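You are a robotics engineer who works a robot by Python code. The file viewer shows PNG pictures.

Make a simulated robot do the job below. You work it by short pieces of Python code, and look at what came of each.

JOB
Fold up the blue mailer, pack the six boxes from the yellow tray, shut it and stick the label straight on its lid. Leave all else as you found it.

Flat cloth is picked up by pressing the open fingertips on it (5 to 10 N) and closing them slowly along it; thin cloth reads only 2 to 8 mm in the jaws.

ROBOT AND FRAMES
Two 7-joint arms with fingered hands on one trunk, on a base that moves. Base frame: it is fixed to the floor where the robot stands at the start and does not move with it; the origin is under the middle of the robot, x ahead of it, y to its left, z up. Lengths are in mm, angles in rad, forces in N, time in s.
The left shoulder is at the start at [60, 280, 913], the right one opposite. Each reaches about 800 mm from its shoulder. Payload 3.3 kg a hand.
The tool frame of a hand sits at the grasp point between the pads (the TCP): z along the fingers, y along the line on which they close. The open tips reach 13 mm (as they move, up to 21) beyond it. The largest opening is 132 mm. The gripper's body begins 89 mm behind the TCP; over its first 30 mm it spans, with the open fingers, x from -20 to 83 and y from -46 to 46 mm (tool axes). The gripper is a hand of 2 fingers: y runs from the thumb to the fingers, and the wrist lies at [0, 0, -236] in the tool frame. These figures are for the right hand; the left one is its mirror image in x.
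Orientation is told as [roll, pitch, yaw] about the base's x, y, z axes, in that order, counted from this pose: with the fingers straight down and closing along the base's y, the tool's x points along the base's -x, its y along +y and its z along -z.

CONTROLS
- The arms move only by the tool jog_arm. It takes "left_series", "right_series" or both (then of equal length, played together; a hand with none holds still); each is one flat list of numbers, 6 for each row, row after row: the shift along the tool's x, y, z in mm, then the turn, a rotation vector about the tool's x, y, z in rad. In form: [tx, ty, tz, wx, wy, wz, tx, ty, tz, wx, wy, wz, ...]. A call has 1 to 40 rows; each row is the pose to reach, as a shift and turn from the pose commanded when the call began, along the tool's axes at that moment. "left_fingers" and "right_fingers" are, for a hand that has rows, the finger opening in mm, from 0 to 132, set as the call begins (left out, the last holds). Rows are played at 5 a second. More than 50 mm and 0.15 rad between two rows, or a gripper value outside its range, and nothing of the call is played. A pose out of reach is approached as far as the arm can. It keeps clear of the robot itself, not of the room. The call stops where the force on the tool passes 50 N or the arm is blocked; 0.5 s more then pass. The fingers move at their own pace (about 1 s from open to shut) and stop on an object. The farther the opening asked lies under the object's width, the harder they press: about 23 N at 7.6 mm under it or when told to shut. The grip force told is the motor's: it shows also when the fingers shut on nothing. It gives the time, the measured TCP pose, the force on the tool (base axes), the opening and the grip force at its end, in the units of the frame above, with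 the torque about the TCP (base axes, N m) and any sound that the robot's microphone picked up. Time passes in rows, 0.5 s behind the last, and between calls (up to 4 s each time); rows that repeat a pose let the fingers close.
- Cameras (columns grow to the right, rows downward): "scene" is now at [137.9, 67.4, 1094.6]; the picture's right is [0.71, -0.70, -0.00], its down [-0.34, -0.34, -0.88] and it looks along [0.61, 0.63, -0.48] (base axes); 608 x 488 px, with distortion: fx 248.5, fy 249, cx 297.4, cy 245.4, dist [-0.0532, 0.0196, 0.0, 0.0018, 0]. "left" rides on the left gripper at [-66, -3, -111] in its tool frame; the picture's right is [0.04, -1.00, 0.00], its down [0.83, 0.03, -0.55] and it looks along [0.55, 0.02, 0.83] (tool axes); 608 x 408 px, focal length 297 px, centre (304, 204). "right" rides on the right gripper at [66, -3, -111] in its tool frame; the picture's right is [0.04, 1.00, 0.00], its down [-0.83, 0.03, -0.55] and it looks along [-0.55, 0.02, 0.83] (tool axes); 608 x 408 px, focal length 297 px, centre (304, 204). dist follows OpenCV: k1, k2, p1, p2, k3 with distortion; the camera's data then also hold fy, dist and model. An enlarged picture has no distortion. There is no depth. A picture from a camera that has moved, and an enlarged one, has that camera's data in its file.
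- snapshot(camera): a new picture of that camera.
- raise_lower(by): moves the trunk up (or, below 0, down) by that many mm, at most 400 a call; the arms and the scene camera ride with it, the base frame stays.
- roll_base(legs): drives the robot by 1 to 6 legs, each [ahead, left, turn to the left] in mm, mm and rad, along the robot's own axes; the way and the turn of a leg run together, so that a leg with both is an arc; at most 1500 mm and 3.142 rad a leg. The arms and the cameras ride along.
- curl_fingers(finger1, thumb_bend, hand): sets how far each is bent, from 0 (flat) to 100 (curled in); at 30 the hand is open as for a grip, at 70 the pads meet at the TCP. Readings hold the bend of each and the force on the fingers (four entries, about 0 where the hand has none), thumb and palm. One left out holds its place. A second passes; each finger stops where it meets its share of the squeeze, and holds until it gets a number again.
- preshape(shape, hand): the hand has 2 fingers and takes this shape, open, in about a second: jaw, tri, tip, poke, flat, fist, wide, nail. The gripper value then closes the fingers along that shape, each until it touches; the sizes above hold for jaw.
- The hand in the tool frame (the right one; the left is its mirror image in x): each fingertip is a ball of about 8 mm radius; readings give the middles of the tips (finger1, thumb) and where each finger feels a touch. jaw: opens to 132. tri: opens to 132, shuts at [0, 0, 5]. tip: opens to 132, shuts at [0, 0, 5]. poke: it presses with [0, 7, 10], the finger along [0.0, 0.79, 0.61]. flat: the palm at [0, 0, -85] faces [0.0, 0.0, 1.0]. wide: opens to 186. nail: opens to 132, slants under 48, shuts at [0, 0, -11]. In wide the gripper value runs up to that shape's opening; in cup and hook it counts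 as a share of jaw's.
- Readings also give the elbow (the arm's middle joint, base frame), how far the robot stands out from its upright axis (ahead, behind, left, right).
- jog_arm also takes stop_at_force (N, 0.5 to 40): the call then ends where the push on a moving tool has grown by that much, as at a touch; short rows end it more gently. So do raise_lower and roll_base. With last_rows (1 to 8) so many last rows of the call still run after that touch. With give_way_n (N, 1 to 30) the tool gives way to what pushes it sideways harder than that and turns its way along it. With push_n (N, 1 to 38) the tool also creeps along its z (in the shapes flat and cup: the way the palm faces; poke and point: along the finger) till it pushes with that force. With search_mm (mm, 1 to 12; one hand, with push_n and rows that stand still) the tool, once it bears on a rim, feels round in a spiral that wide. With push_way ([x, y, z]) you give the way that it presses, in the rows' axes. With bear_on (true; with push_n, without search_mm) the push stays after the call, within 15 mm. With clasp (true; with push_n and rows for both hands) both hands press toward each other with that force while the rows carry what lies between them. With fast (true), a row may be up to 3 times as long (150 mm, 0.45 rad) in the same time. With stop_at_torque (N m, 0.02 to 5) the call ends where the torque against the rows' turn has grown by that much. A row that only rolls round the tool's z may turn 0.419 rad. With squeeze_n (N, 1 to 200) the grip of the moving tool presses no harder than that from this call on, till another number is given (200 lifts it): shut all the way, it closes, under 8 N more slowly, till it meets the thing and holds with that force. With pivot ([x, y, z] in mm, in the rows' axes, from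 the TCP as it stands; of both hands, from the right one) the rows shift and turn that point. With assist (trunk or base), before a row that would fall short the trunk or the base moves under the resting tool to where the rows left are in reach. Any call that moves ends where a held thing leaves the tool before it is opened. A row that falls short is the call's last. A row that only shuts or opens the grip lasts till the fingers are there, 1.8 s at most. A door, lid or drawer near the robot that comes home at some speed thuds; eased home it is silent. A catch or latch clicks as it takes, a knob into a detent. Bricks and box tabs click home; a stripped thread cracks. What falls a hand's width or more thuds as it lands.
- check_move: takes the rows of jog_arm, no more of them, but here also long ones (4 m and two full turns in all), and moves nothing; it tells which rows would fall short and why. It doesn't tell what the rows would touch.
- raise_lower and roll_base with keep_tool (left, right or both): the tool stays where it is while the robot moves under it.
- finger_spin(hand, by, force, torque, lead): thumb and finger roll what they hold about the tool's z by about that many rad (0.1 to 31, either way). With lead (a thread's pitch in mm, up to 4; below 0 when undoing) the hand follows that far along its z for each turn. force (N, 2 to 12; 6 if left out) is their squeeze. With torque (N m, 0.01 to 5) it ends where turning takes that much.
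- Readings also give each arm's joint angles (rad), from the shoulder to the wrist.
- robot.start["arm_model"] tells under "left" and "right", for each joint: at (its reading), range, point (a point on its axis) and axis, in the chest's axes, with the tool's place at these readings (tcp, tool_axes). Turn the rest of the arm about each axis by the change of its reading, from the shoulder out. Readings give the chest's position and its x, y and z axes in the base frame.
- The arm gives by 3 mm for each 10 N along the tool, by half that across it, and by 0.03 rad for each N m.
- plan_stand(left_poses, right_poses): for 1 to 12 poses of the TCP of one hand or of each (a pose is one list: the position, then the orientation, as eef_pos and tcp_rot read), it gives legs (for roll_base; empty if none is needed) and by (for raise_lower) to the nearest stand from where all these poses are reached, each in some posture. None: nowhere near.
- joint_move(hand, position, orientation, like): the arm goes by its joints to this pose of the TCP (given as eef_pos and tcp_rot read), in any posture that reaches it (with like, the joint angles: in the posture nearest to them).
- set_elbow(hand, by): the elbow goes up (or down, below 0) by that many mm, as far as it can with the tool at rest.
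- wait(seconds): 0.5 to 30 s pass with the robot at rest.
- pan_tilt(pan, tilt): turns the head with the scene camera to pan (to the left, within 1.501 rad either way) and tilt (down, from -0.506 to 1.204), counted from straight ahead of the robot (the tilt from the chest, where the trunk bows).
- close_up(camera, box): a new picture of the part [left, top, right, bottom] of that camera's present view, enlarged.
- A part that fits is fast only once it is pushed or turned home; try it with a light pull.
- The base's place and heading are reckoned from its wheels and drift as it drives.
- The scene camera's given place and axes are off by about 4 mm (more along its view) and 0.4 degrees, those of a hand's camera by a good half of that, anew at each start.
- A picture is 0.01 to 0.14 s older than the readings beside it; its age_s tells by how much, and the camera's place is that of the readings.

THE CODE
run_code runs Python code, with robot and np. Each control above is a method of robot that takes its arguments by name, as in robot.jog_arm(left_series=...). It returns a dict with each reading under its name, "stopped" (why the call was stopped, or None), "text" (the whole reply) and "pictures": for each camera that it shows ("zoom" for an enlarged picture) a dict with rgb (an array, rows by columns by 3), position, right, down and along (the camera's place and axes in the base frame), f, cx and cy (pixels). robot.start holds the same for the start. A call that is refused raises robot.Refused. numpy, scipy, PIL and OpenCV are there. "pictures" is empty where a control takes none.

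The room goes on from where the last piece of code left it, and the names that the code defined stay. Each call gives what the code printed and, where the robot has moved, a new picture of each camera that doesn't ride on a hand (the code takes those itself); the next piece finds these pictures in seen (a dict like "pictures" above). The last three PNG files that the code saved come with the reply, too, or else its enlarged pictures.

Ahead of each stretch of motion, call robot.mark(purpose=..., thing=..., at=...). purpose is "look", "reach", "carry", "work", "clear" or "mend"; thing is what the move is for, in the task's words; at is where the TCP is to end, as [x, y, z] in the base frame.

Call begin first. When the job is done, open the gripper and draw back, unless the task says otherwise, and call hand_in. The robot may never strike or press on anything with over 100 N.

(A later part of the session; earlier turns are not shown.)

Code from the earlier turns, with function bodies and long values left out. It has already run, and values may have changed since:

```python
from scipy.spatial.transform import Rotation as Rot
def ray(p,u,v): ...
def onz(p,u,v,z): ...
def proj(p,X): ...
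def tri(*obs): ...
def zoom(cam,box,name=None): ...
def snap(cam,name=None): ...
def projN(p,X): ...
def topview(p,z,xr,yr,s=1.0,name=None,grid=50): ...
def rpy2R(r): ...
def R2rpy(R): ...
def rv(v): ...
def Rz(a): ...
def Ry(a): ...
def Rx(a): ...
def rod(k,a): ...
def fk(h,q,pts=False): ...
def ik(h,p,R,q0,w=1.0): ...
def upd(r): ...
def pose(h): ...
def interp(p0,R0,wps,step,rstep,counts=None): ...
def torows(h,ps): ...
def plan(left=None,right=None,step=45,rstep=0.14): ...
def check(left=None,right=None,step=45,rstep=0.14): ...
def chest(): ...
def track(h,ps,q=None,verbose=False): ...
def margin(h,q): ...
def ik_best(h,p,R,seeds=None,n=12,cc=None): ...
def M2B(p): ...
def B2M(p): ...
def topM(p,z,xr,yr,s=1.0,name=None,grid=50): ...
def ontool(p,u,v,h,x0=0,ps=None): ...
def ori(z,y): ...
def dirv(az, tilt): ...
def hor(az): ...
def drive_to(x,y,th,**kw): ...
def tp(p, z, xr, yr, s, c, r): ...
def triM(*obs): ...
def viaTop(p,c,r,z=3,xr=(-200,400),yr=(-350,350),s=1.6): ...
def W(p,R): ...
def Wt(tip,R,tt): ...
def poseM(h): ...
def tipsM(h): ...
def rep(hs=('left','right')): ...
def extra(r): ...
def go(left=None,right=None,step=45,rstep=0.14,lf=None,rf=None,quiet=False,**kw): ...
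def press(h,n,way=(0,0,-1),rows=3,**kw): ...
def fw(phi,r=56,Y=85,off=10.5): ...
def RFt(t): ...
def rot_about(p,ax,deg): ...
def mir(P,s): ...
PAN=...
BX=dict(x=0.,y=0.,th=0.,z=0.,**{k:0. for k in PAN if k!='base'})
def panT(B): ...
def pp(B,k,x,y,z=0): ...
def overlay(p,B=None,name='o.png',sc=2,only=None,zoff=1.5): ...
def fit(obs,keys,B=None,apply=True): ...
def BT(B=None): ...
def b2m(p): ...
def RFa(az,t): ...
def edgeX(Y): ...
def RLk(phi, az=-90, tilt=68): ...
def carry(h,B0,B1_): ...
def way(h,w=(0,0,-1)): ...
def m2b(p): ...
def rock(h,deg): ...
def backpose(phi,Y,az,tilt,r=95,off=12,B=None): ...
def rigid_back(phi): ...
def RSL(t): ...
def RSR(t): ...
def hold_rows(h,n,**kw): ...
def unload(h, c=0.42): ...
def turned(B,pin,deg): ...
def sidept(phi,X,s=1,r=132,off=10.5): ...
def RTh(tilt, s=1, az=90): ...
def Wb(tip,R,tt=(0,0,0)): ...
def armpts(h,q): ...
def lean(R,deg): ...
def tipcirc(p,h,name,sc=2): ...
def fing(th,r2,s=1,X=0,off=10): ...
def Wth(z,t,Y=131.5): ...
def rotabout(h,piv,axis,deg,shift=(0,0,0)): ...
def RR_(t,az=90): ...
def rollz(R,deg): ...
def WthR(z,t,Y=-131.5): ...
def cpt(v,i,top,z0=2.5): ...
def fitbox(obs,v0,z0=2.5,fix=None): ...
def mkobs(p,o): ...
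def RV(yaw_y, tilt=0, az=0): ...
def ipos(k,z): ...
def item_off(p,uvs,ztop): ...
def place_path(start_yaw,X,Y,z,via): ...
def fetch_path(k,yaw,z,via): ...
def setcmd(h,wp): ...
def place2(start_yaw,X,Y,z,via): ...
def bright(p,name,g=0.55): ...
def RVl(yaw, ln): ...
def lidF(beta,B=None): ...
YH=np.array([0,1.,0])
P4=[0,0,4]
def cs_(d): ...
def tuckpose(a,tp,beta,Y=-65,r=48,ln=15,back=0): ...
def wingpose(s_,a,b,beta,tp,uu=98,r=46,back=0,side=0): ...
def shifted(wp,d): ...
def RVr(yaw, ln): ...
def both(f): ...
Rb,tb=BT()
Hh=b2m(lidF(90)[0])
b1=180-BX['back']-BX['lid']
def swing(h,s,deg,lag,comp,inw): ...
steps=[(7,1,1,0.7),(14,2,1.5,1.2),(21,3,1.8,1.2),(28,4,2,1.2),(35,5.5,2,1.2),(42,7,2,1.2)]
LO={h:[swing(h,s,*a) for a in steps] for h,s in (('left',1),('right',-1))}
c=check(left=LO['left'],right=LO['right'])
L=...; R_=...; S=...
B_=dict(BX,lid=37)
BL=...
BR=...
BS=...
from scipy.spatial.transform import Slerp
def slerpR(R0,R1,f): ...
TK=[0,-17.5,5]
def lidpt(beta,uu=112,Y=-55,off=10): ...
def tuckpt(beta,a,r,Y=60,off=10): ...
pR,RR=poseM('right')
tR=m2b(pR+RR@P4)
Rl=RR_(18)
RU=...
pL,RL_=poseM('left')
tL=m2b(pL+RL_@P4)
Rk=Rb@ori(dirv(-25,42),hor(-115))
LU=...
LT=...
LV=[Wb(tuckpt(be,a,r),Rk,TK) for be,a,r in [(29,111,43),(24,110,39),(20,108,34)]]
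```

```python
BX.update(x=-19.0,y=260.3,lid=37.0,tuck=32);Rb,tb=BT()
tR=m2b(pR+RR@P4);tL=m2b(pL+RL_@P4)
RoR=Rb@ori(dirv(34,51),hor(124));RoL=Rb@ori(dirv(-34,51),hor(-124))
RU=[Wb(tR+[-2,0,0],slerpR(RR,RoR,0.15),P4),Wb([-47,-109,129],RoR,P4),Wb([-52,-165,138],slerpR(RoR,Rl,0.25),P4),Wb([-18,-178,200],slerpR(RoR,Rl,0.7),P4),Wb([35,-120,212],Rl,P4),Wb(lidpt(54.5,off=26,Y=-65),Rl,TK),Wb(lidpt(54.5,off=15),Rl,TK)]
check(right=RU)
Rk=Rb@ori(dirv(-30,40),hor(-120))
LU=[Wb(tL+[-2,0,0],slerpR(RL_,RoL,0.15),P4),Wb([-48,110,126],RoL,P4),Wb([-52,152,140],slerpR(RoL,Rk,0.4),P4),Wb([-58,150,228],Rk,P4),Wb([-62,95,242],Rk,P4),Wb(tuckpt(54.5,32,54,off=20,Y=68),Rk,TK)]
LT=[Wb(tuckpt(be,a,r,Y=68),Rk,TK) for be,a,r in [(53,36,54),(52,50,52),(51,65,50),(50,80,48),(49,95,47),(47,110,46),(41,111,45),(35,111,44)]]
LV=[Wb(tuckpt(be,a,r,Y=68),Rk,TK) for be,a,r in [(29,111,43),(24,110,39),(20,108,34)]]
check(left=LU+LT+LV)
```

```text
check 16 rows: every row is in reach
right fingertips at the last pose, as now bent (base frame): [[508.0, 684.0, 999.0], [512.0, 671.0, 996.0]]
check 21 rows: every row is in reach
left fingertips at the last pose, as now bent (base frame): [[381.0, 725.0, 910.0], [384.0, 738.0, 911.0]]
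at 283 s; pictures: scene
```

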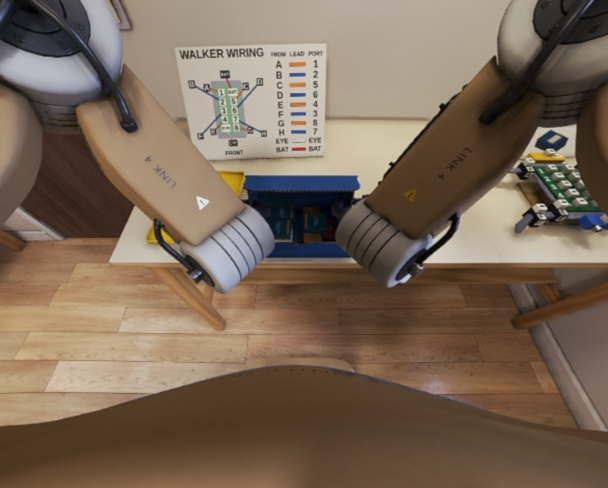

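```python
TK=[0,-19.5,5]
RU[-2:]=[Wb(lidpt(54.5,off=26,Y=-65),Rl,TK),Wb(lidpt(54.5,off=14),Rl,TK)]
robot.mark(purpose='reach',thing='lid of the blue mailer',at=[float(x) for x in RU[-1][0]])
r=go(right=RU,rf=22);rep(('left',))
print([m2b(t).round(1) for t in tipsM('right')],lidpt(54.5,off=14).round(1))
S=zoom('scene',[190,110,420,300],'a.png');L=snap('left','c.png');R_=snap('right','b.png')
```

```text
| left_touch: [[-1.7, 2.6, 3.9], [1.4, -0.4, 4.5]]
   | right joints allow a turn about the tool's z of: [2.269, -4.712]
t 286.7 stopped: None
right M [  9.7 225.4 182.7] z [-0.01  0.3  -0.95] y [-0.04  0.95  0.3 ] F [0.5 0.3 0.1] w 23.6 g 0.2 tips [array([  8.8, 245.6, 183.6]), array([ 10.4, 207.6, 173. ])] ff [0.0, 0.1, 0.1, 0.0, 0.0, 0.0] q [ 1.99 -0.03 -2.08  0.99 -1.01  0.74  1.19]
t 286.7 stopped: None
left M [-40.6 366.5 125.5] z [ 0.84 -0.03 -0.55] y [-0.08 -0.99 -0.07] F [-0.9  2.   3.4] w 0.5 g 15.0 tips [array([-38.4, 359. , 123. ]), array([-37.2, 371.7, 123. ])] ff [14.2, 0.1, 0.1, 0.0, 16.1, 0.1] q [ 1.94 -0.28 -2.29  2.13 -1.48 -0.83  2.47]
[array([ 27.2, -15.8, 183.6]), array([ 27.3, -53.8, 173. ])] [ 25.  -55.  172.4]
at 287 s; pictures: scene, a.png, c.png, b.png
```

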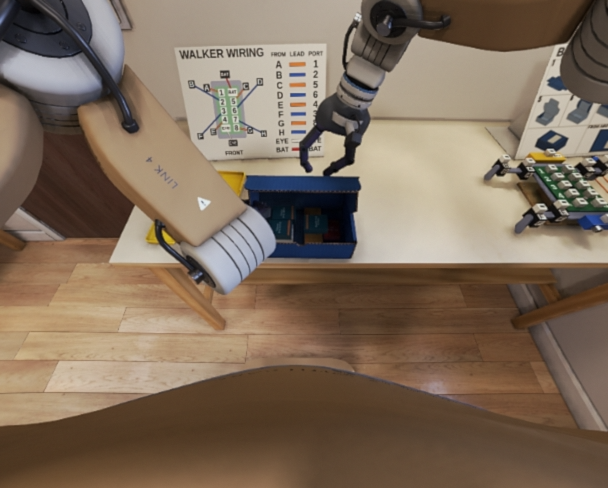

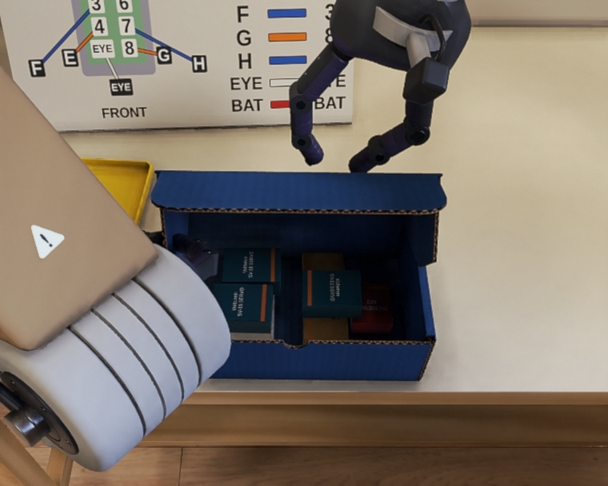

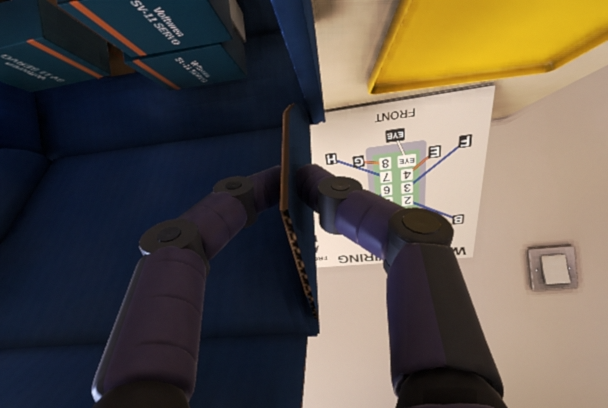

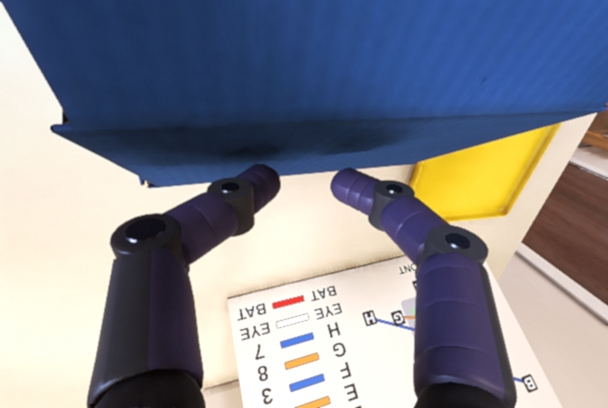

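```python
Z=zoom('scene',[330,175,380,235]);bright(Z,'a.png',0.5)
B_=dict(BX,wingR=88,y=BX['y']-2,x=BX['x']+2);overlay(Z,B_,name='b.png',zoff=0,only=['wingR','lid','tuck','outR','inR'])
```

```text
at 287 s; pictures: a.png, b.png
```

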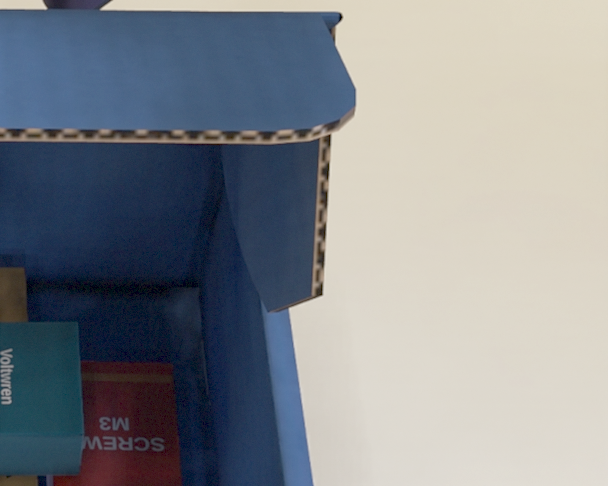

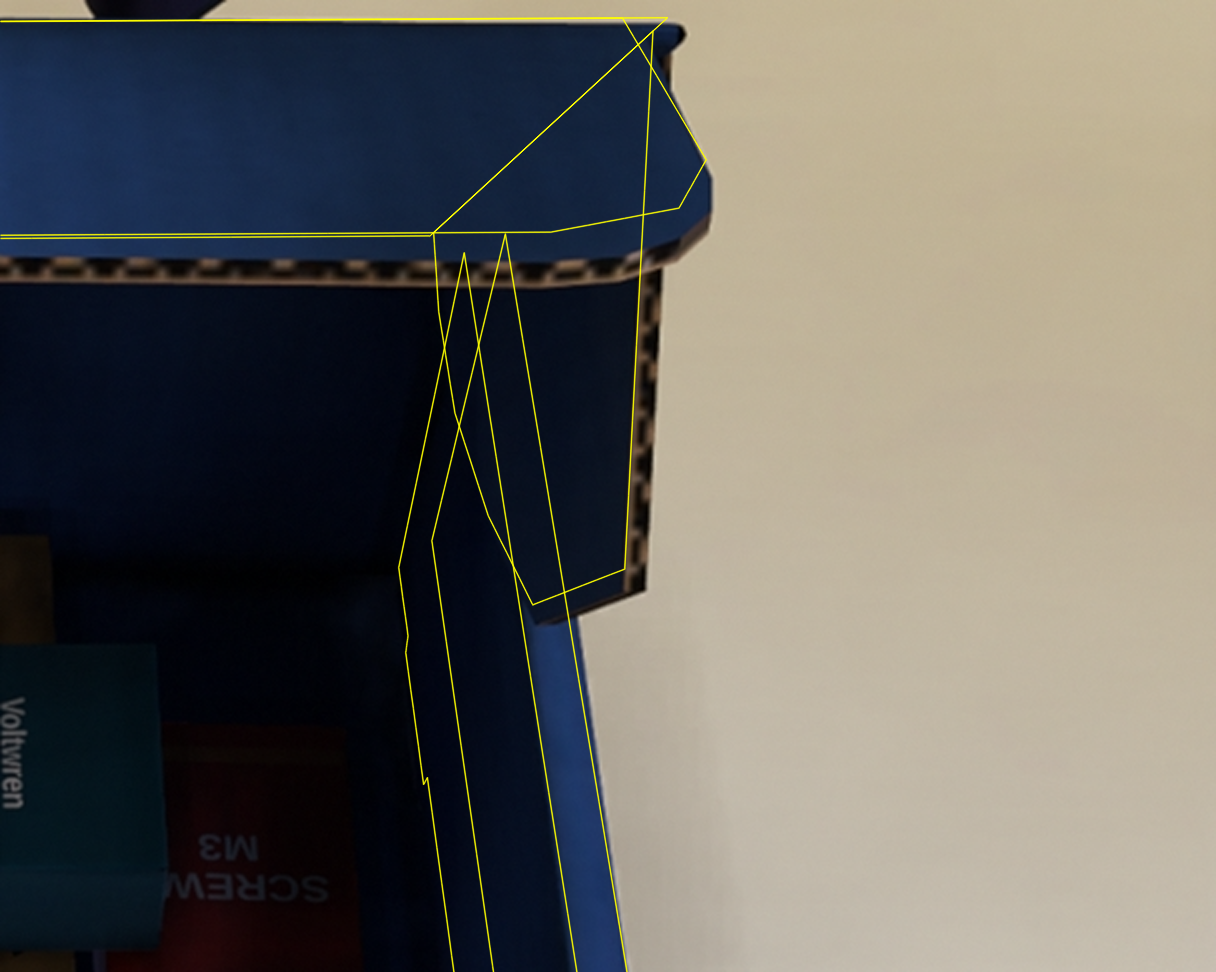

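```python
BX.update(x=-20.0,y=258.8,wingR=88);Rb,tb=BT()
pL,RL_=poseM('left');tL=m2b(pL+RL_@P4)
LU=[Wb(tL+[-2,0,0],slerpR(RL_,RoL,0.15),P4),Wb([-48,110,126],RoL,P4),Wb([-52,152,140],slerpR(RoL,Rk,0.4),P4),Wb([-58,152,228],Rk,P4),Wb([-62,95,242],Rk,P4),Wb(tuckpt(54.5,32,54,off=20,Y=68),Rk,TK)]
RQ=[Wb(lidpt(54.5,off=10),Rl,TK)]
c=check(left=LU,right=RQ)
if 'short' not in c['text']:
    robot.mark(purpose='reach',thing='tuck flap of the blue mailer',at=[float(x) for x in LU[-1][0]])
    r=go(left=LU,right=RQ,lf=22)
    print([m2b(t).round(1) for t in tipsM('left')],[m2b(t).round(1) for t in tipsM('right')])
    S=zoom('scene',[190,110,420,300],'a.png');L=snap('left','c.png');R_=snap('right','b.png')
```

```text
check 10 rows: every row is in reach
left fingertips at the last pose, as now bent (base frame): [[400.0, 727.0, 1053.0], [403.0, 740.0, 1053.0]]
right fingertips at the last pose, as now bent (base frame): [[498.0, 691.0, 1001.0], [509.0, 655.0, 990.0]]
   | right_touch: [-, [5.0, -21.6, 15.1]]
   | left joints allow a turn about the tool's z of: [4.538, -1.571]
   | right joints allow a turn about the tool's z of: [2.094, -4.712]
t 290.0 stopped: None
left M [-81.2 306.9 235.6] z [ 0.57 -0.3  -0.77] y [-0.46 -0.89 -0.  ] F [-0.2  0.1  0.5] w 19.5 g 0.0 tips [array([-86.6, 288.1, 230.5]), array([-68.6, 323.1, 231.4])] ff [0.0, 0.0, 0.0, 0.0, 0.0, 0.0] q [ 2.35  0.18 -1.97  2.22 -0.89 -0.24  1.52]
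right M [  3.1 219.9 181.2] z [-0.02  0.31 -0.95] y [-0.04  0.95  0.31] F [ 2.1 -0.4  1.9] w 21.7 g 0.1 tips [array([  2.1, 240.1, 182.4]), array([  4. , 202.6, 170.1])] ff [0.0, 0.0, 0.1, 0.0, 2.1, 0.0] q [ 1.98  0.02 -2.04  1.06 -1.01  0.71  1.2 ]
[array([-65.4,  31.9, 230.5]), array([-46. ,  66.2, 231.4])] [array([ 21.3, -19.6, 182.4]), array([ 21.7, -57.1, 170.1])]
at 290 s; pictures: scene, a.png, c.png, b.png
```

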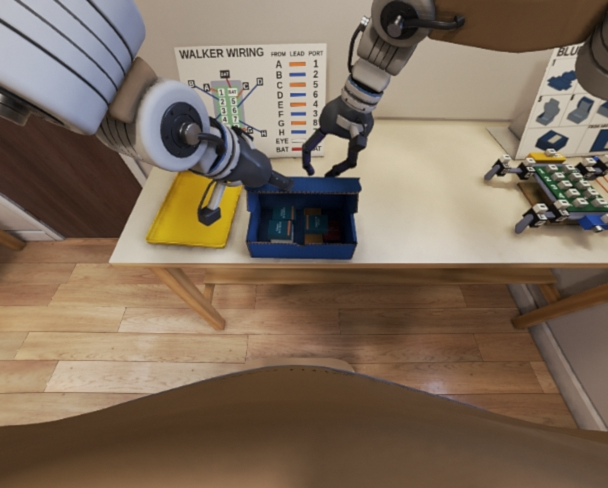

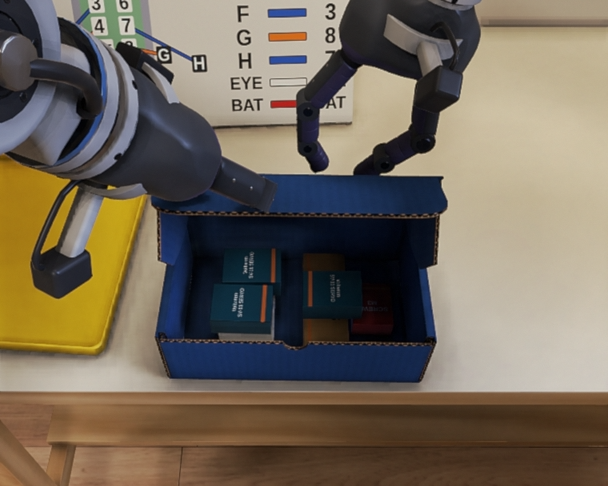

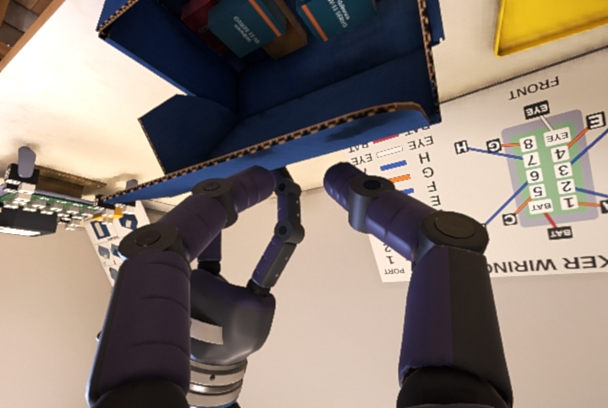

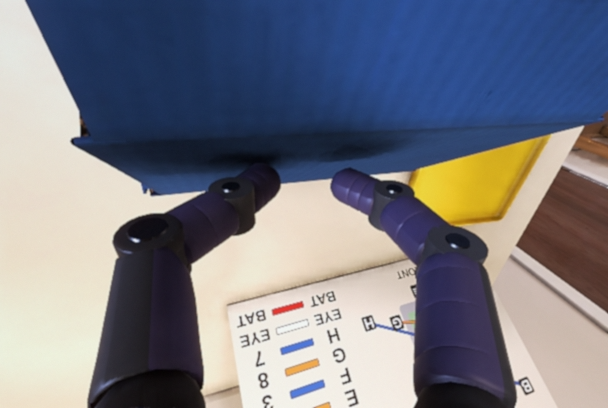

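```python
seqT=[(53.5,36,52),(53,50,51),(52.5,65,50),(52,80,48),(51,95,47),(48,110,46),(42,111,45),(36,111,44),(31,111,43)]
LT=[Wb(tuckpt(be,a,r,Y=66,off=10.5),Rk,TK) for be,a,r in seqT]
RT=[Wb(lidpt(be,off=11.5),Rl,TK) for be,a,r in seqT]
c=check(left=LT,right=RT)
if 'short' not in c['text']:
    robot.mark(purpose='work',thing='tuck flap and lid of the blue mailer',at=[float(x) for x in LT[-1][0]])
    r=go(left=LT,right=RT)
    print([m2b(t).round(1) for t in tipsM('left')],[m2b(t).round(1) for t in tipsM('right')])
    S=zoom('scene',[230,170,380,275],'a.png');L=snap('left','c.png');R_=snap('right','b.png')
```

```text
check 9 rows: every row is in reach
left fingertips at the last pose, as now bent (base frame): [[381.0, 711.0, 929.0], [389.0, 748.0, 929.0]]
right fingertips at the last pose, as now bent (base frame): [[466.0, 683.0, 971.0], [477.0, 648.0, 959.0]]
   | left_touch: [-, [-4.9, -22.0, 14.1]]
   | left joints allow a turn about the tool's z of: [4.189, -1.571]
   | right joints allow a turn about the tool's z of: [1.92, -4.712]
t 292.9 stopped: None
left M [-98.7 307.3 112.4] z [ 0.57 -0.3  -0.77] y [-0.46 -0.89  0.  ] F [-0.6  0.8  1.6] w 23.1 g 0.0 tips [array([-104.3,  288.7,  108.5]), array([-86.5, 323.4, 109.1])] ff [0.0, 0.0, 0.0, 0.0, 2.0, 0.0] q [ 2.02  0.04 -2.15  2.23 -0.87 -0.67  1.56]
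right M [-27.7 220.3 149. ] z [-0.01  0.3  -0.95] y [-0.04  0.95  0.31] F [ 0.  -0.6 -0.9] w 23.7 g 0.1 tips [array([-28.6, 240.5, 150. ]), array([-27.7, 203.1, 139.2])] ff [0.0, 0.0, 0.0, 0.1, 0.1, 0.0] q [ 1.92  0.12 -1.94  1.31 -1.01  0.5   1.31]
[array([-83. ,  33.3, 108.5]), array([-63.9,  67.2, 109.1])] [array([ -9.3, -17.9, 150. ]), array([ -9.9, -55.3, 139.2])]
at 293 s; pictures: scene, a.png, c.png, b.png
```

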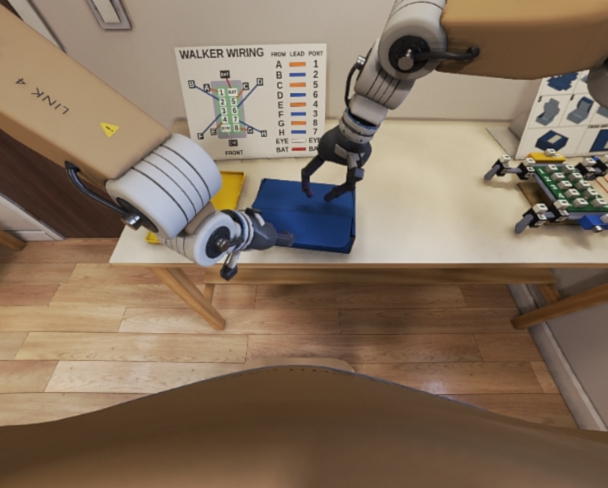

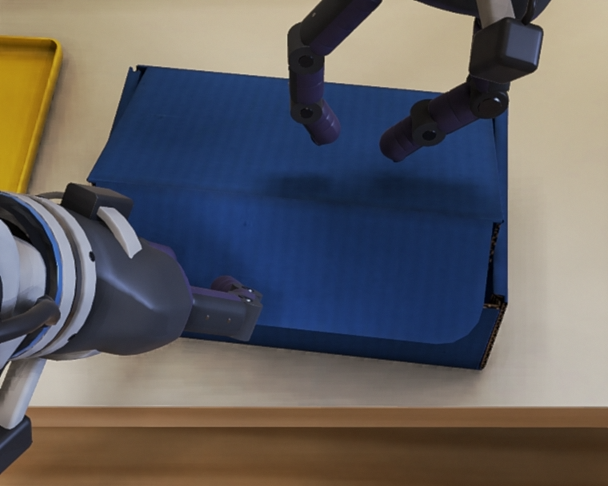

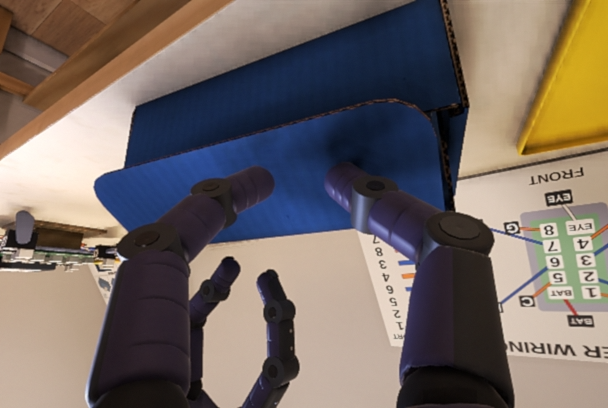

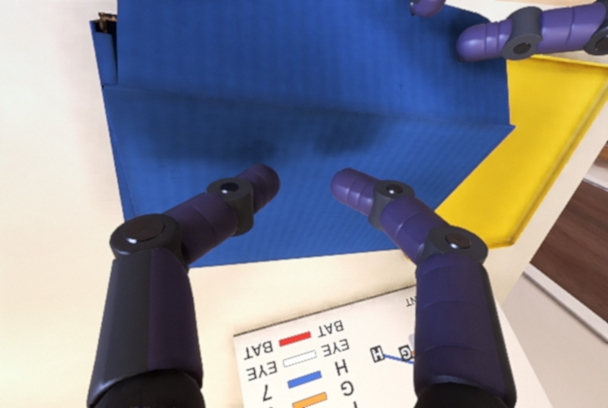

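```python
B_=dict(BX,x=5,th=-3,lid=68,tuck=70,wingL=88,wingR=88)
obsS=[(S,'outL',(78,194,-1.5),(129,67)),(S,'lid',(296,110,-1.5),(86,180)),(S,'lid',(296,-110,-1.5),(504,221)),(S,'outR',(-78,-194,-1.5),(508,301)),(S,'base',(-78,-122,-1.5),(483,369)),(S,'tuck',(362.5,-83,-1.5),(437,343))]
BS=fit(obsS,['x','y','th','lid','tuck'],B=B_,apply=False)
BL=fit([(L,'outL',(-78,194,-1.5),(469,106)),(L,'tuck',(362.5,83,-1.5),(392,101)),(L,'tuck',(362.5,-83,-1.5),(110,173)),(L,'base',(-78,-121,-1.5),(134,107)),(L,'lid',(296,110,-1.5),(455,212))],['x','y','th','lid','tuck'],B=BS,apply=False)
BR=fit([(R_,'lid',(296,-110,-1.5),(103,87)),(R_,'lid',(296,110,-1.5),(515,126)),(R_,'outR',(-78,-194,-1.5),(90,21))],['x','y','th','lid'],B=BS,apply=False)
overlay(S,BS,name='a.png',only=['lid','tuck','outR','outL','front']);overlay(L,BL,name='b.png',only=['lid','tuck','outR','outL','front'])
for nm,B in (('S',BS),('L',BL)):
    R1,t1=BT(B);print(nm,'tuck tip',(R1.T@(pp(B,'tuck',362.5,0)-t1)).round(1),'thumb',(R1.T@(tipsM('left')[1]-t1)).round(1),'right thumb',(R1.T@(tipsM('right')[1]-t1)).round(1))
```

```text
{'x': 8.8, 'y': 251.4, 'th': -5.3, 'lid': 73.0, 'tuck': 45.7} res mm [-0.9 -1.2  0.3 -0.1 -0.7 -0.4  0.4  0.2  0.4  0.7  0.4  0.4]
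{'x': 7.5, 'y': 245.9, 'th': -6.6, 'lid': 73.2, 'tuck': 55.3} res mm [ 2.4  3.  -4.8  0.3 -1.4 -1.8  1.8 -1.7  2.1  2.2]
{'x': 6.7, 'y': 251.1, 'th': -5.3, 'lid': 73.0} res mm [ 0.5  0.   0.   0.1 -0.5 -0. ]
S tuck tip [-120.8   -0.    90.4] thumb [-101.6   62.8  109.1] right thumb [-31.8 -51.5 139.2]
L tuck tip [-115.    -0.    80.3] thumb [-102.2   66.2  109.1] right thumb [-30.  -46.6 139.2]
at 293 s; pictures: a.png, b.png
```

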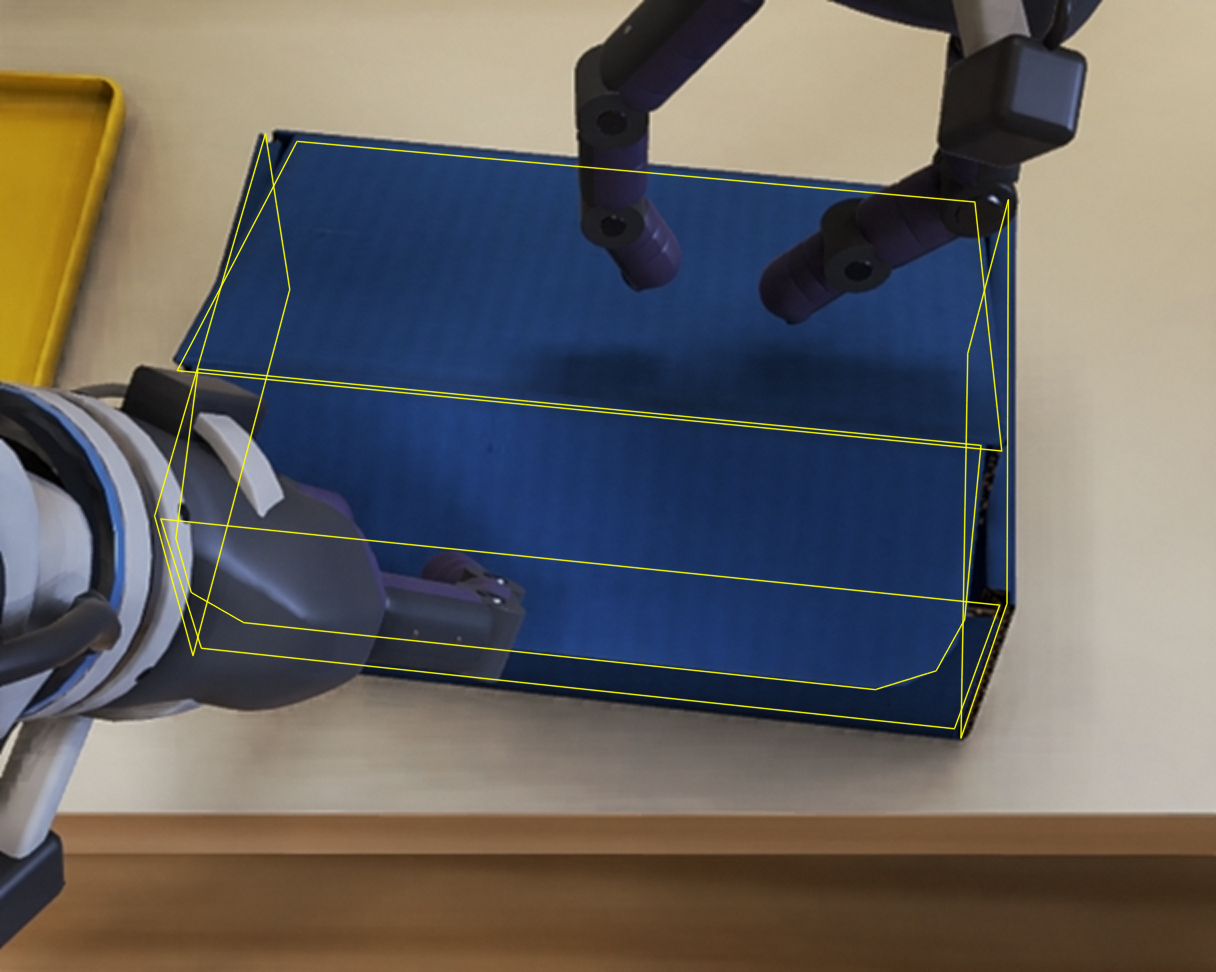

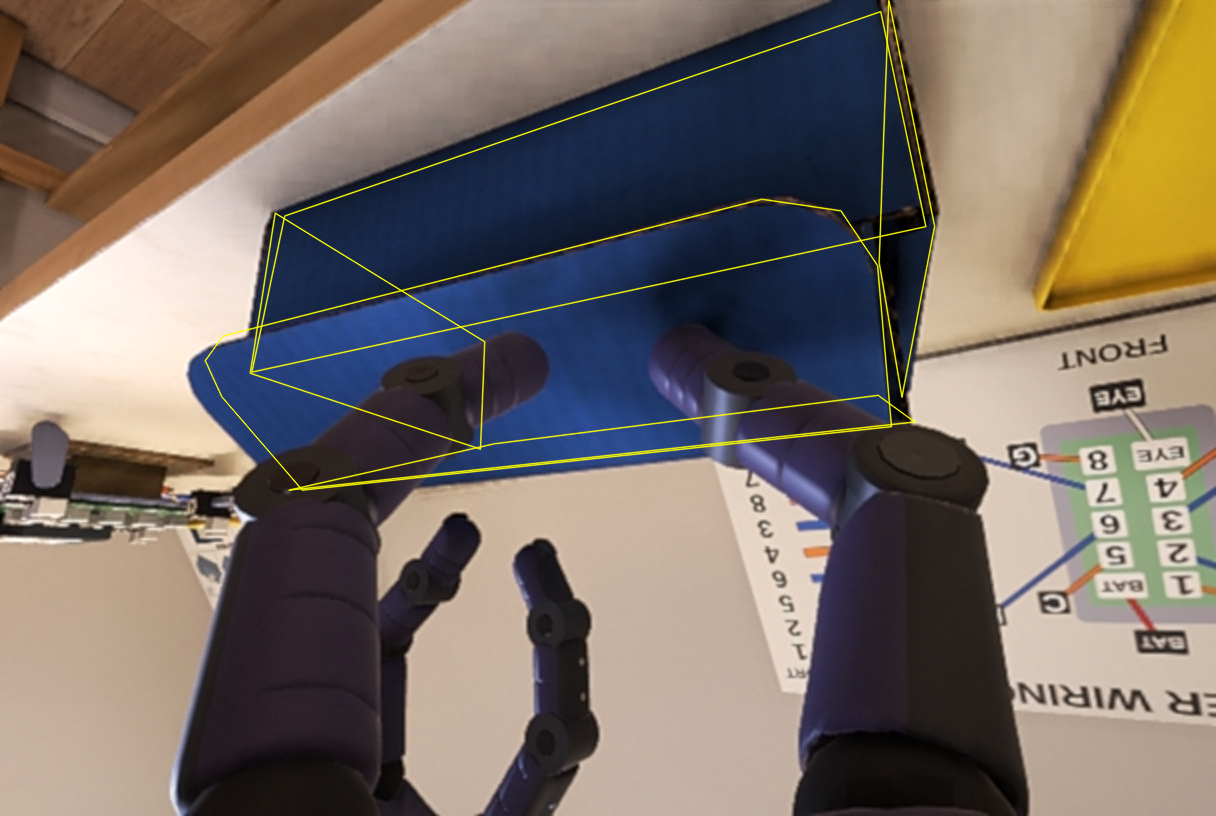

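```python
BX.update(x=6.7,y=251.1,th=-5.3,lid=73,tuck=50);Rb,tb=BT()
FV=[0,36,5];TV=[0,-36.5,5]
def RVt(tau,ln=14):
    c,s=cs_(tau);cl,sl=cs_(ln);ax=np.array([-s,0,c]);return Rb@ori(-(cl*ax+sl*YH),[-c,0,-s])
pR,RR=poseM('right');pL,RL_=poseM('left');TW=[0,0,-14]
print(m2b(pR).round(1),m2b(pL).round(1))
Rj=RSR(60)
RB=[Wb([-20,-112,180],slerpR(RR,Rj,0.2)),Wb([0,-190,140],slerpR(RR,Rj,0.72)),Wb([0,-198,72],Rj,TW),Wb([0,-160,44],Rj,TW),Wb([0,-118,42],Rj,TW)]
LB=[W(pL+[-2,0,12],RL_),W(pL+[-8,0,72],slerpR(RL_,RVt(34),0.1)),Wb([-95,48,205],slerpR(RL_,RVt(34),0.55)),Wb([-104,42,192],RVt(34),FV),Wb([-103,42,186],RVt(34),FV)]
c=check(left=LB,right=RB)
if 'short' not in c['text']:
    robot.mark(purpose='mend',thing='blue mailer (hold it by its right end)',at=[float(x) for x in RB[-1][0]])
    r=go(left=LB,right=RB,lf=56,rf=186)
    print([m2b(t).round(1) for t in tipsM('left')],[m2b(t).round(1) for t in tipsM('right')])
    S=zoom('scene',[215,150,395,285],'a.png');L=snap('left','c.png');R_=snap('right','b.png')
```

```text
[-31.4 -33.8 149. ] [-110.1   46.2  112.4]
check 21 rows: every row is in reach
left fingertips at the last pose, as now bent (base frame): [[403.0, 729.0, 1017.0], [434.0, 734.0, 1039.0]]
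right fingertips at the last pose, as now bent (base frame): [[532.0, 606.0, 853.0], [494.0, 599.0, 854.0]]
   | left joints allow a turn about the tool's z of: [3.316, -2.967]
   | right joints allow a turn about the tool's z of: [1.396, -5.934]
t 298.2 stopped: None
left M [-65.6 300.7 209.8] z [ 0.52 -0.29 -0.8 ] y [-0.82  0.08 -0.56] F [-0.6  0.9 -0.3] w 54.7 g 0.2 tips [array([-91.9, 301.9, 184.8]), array([-32.7, 296.9, 225.8])] ff [0.0, 0.0, 0.1, 0.1, 0.0, 0.0] q [ 2.32  0.14 -2.08  2.11 -0.77 -0.21  0.18]
right M [ -5.2 145.1  36.1] z [ 0.08  0.86 -0.5 ] y [ 1.  -0.1 -0. ] F [ 0.2 -0.1 -0.1] w 183.0 g 0.0 tips [array([ 94.5, 125.7,  42.4]), array([-105.9,  142.4,   42.9])] ff [0.0, 0.1, 0.1, 0.0, 0.0, 0.0] q [ 1.09  0.65 -1.39  1.2  -0.68  0.56  2.25]
[array([-102.9,   41.5,  184.8]), array([-43.5,  42. , 225.8])] [array([  99. , -116.8,   42.4]), array([-102.1, -118.6,   42.9])]
at 298 s; pictures: scene, a.png, c.png, b.png
```

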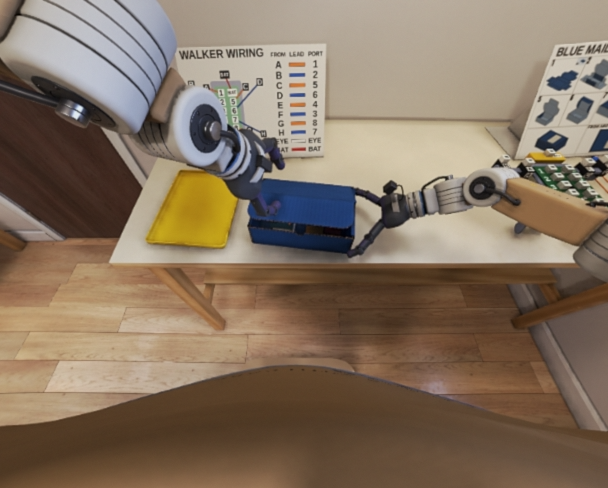

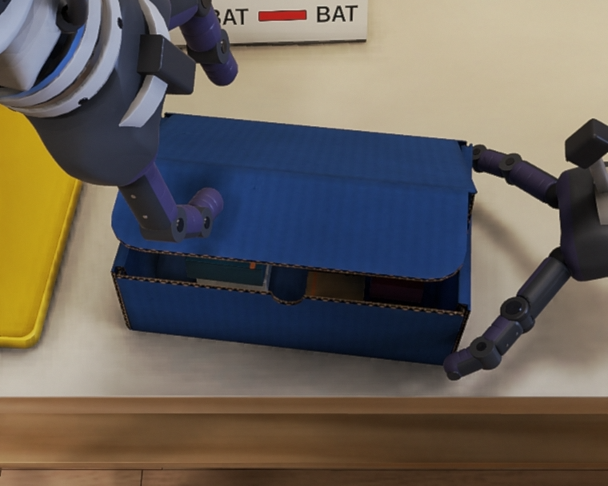

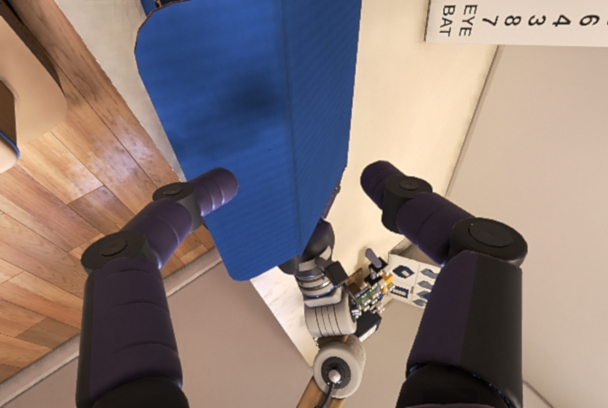

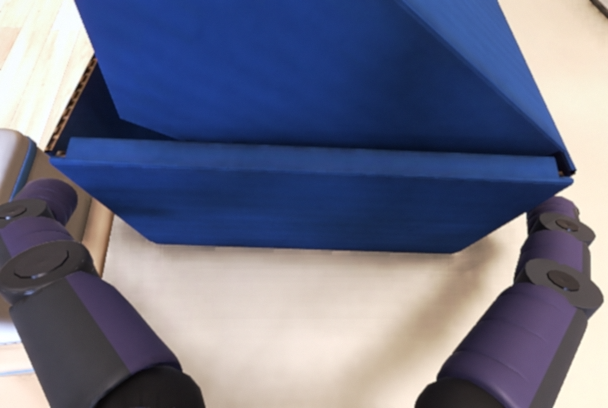

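```python
import inspect
S=zoom('scene',[200,120,420,300],'s.png');L=snap('left','l.png');R_=snap('right','r.png')
print({k:v for k,v in PAN.items() if k in('lid','tuck','wingL','wingR','front','back')})
rep()
```

```text
{'front': ('base', (-76.5, 0, 0), (0, 1, 0), [(-76.5, -117.5), (-149, -117.5), (-149, 117.5), (-76.5, 117.5)]), 'back': ('base', (76.5, 0, 0), (0, -1, 0), [(76.5, -117.5), (148, -117.5), (148, 117.5), (76.5, 117.5)]), 'lid': ('back', (148, 0, 0), (0, -1, 0), [(148, -109.4), (296, -109.4), (296, 109.4), (148, 109.4)]), 'tuck': ('lid', (296, 0, 0), (0, -1, 0), [(296, -104), (342, -104), (356, -98), (362.5, -83), (362.5, 83), (356, 98), (342, 104), (296, 104)]), 'wingL': ('lid', (0, 109.4, 0), (1, 0, 0), [(151, 109.4), (153, 122), (163, 139), (185, 157), (213, 172.5), (267, 172.5), (289, 109.4)]), 'wingR': ('lid', (0, -109.4, 0), (-1, 0, 0), [(151, -109.4), (153, -122), (163, -139), (185, -157), (213, -172.5), (267, -172.5), (289, -109.4)])}
t 298.2 stopped: None
left M [-65.6 300.7 209.8] z [ 0.52 -0.29 -0.8 ] y [-0.82  0.08 -0.56] F [-0.6  0.9 -0.3] w 54.7 g 0.2 tips [array([-91.9, 301.9, 184.8]), array([-32.7, 296.9, 225.8])] ff [0.0, 0.0, 0.1, 0.1, 0.0, 0.0] q [ 2.32  0.14 -2.08  2.11 -0.77 -0.21  0.18]
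right M [ -5.2 145.1  36.1] z [ 0.08  0.86 -0.5 ] y [ 1.  -0.1 -0. ] F [ 0.2 -0.1 -0.1] w 183.0 g 0.0 tips [array([ 94.5, 125.7,  42.4]), array([-105.9,  142.4,   42.9])] ff [0.0, 0.1, 0.1, 0.0, 0.0, 0.0] q [ 1.09  0.65 -1.39  1.2  -0.68  0.56  2.25]
at 298 s; pictures: s.png, l.png, r.png
```

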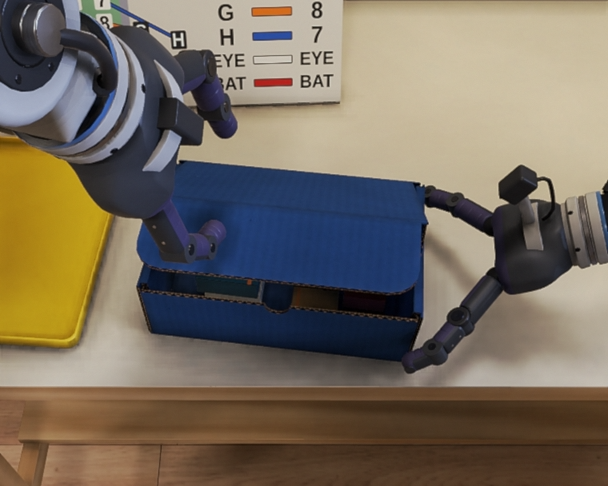

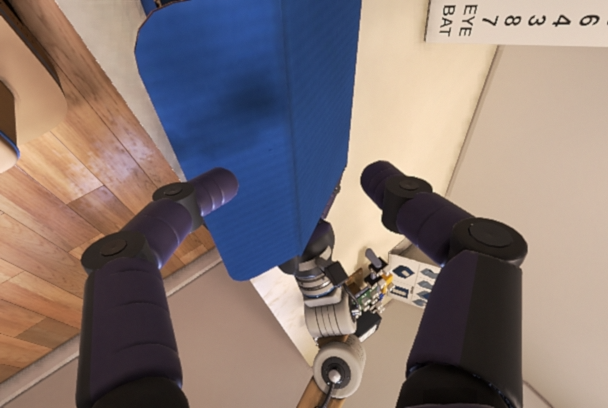

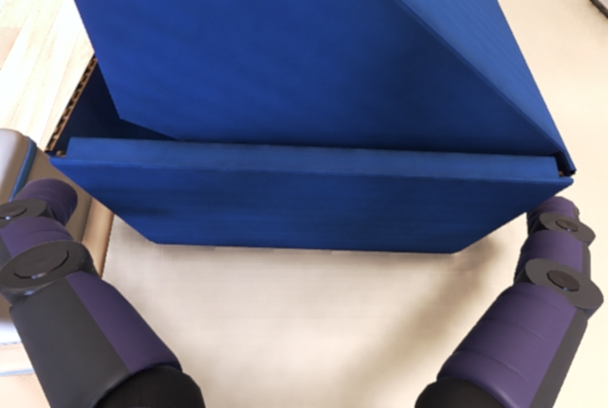

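```python
B=dict(BX);B['lid']=57;B['tuck']=35
overlay(S,B,'o1.png',only=['lid','tuck','front','wingR','back']);overlay(L,B,'o2.png',only=['lid','tuck']);overlay(R_,B,'o3.png',only=['lid','tuck','wingR','front','back','outR','topR'])
```

```text
at 298 s; pictures: o1.png, o2.png, o3.png
```

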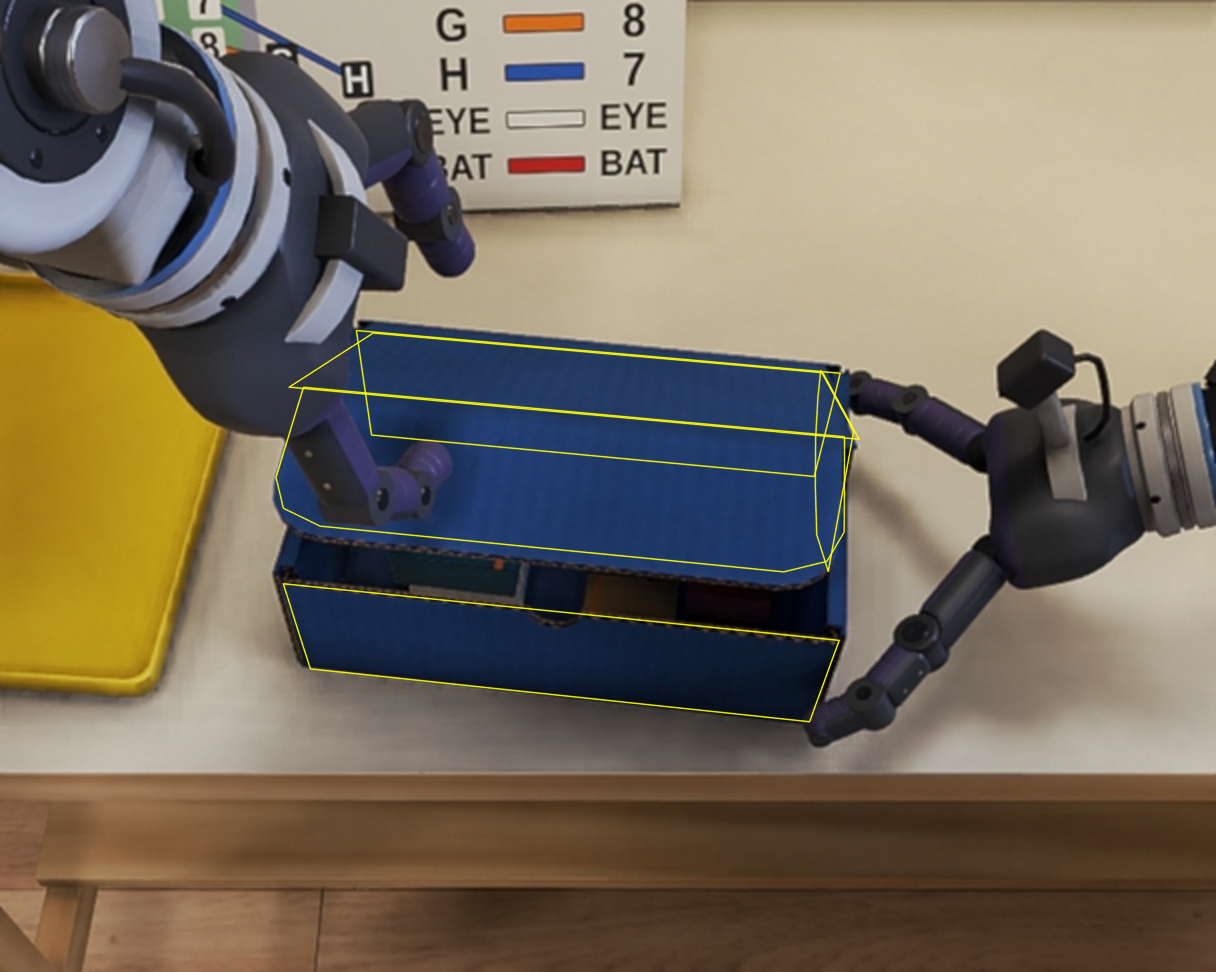

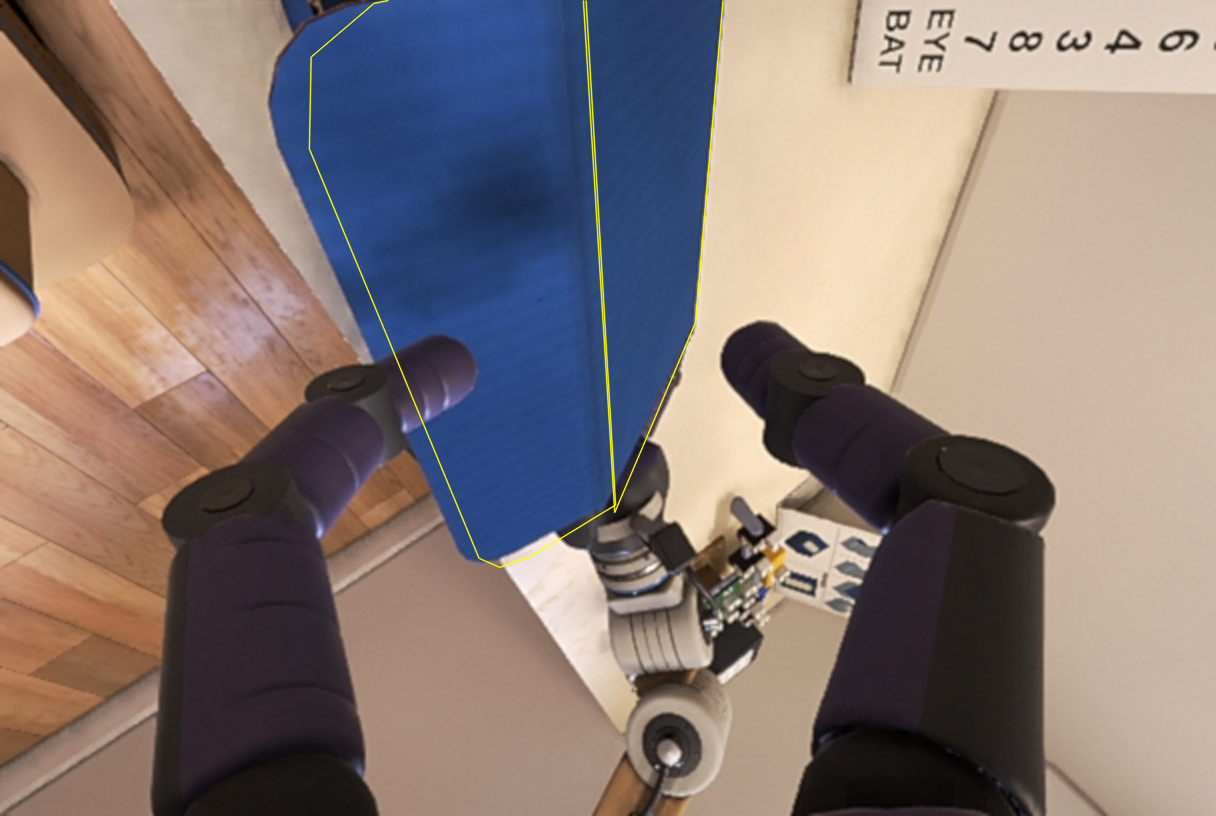

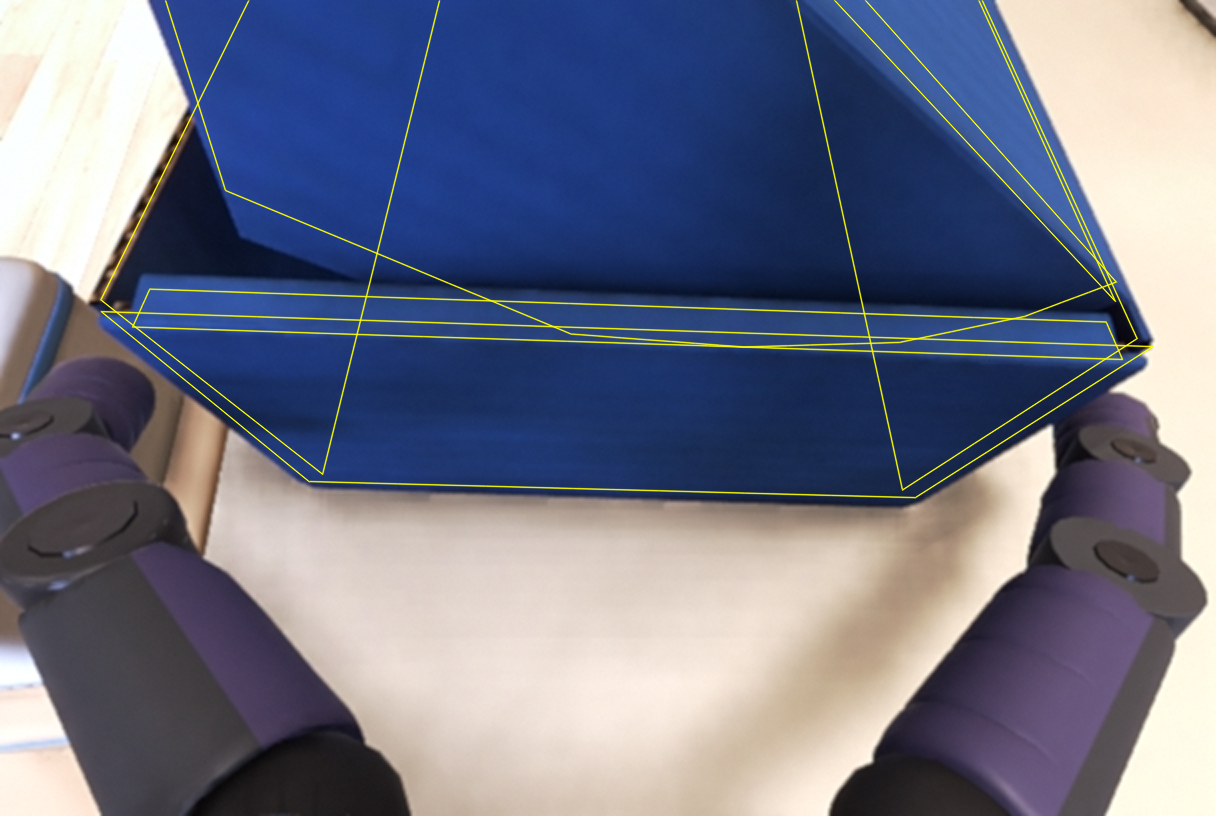

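```python
B=fit([(R_,'wingR',(267,-172.5,0),(120,118)),(L,'tuck',(362.5,83,1.5),(135,55)),(L,'tuck',(362.5,-83,1.5),(231,278))],['lid','tuck'],apply=False)
overlay(S,B,'o1.png',only=['lid','tuck','front','wingR','back']);overlay(L,B,'o2.png',only=['lid','tuck']);overlay(R_,B,'o3.png',only=['lid','tuck','wingR','front','back','outR','topR'])
```

```text
{'lid': 60.1, 'tuck': 32.7} res mm [ 0.6  0.1  1.3  6.3 -0.6 -2.7]
at 298 s; pictures: o1.png, o2.png, o3.png
```

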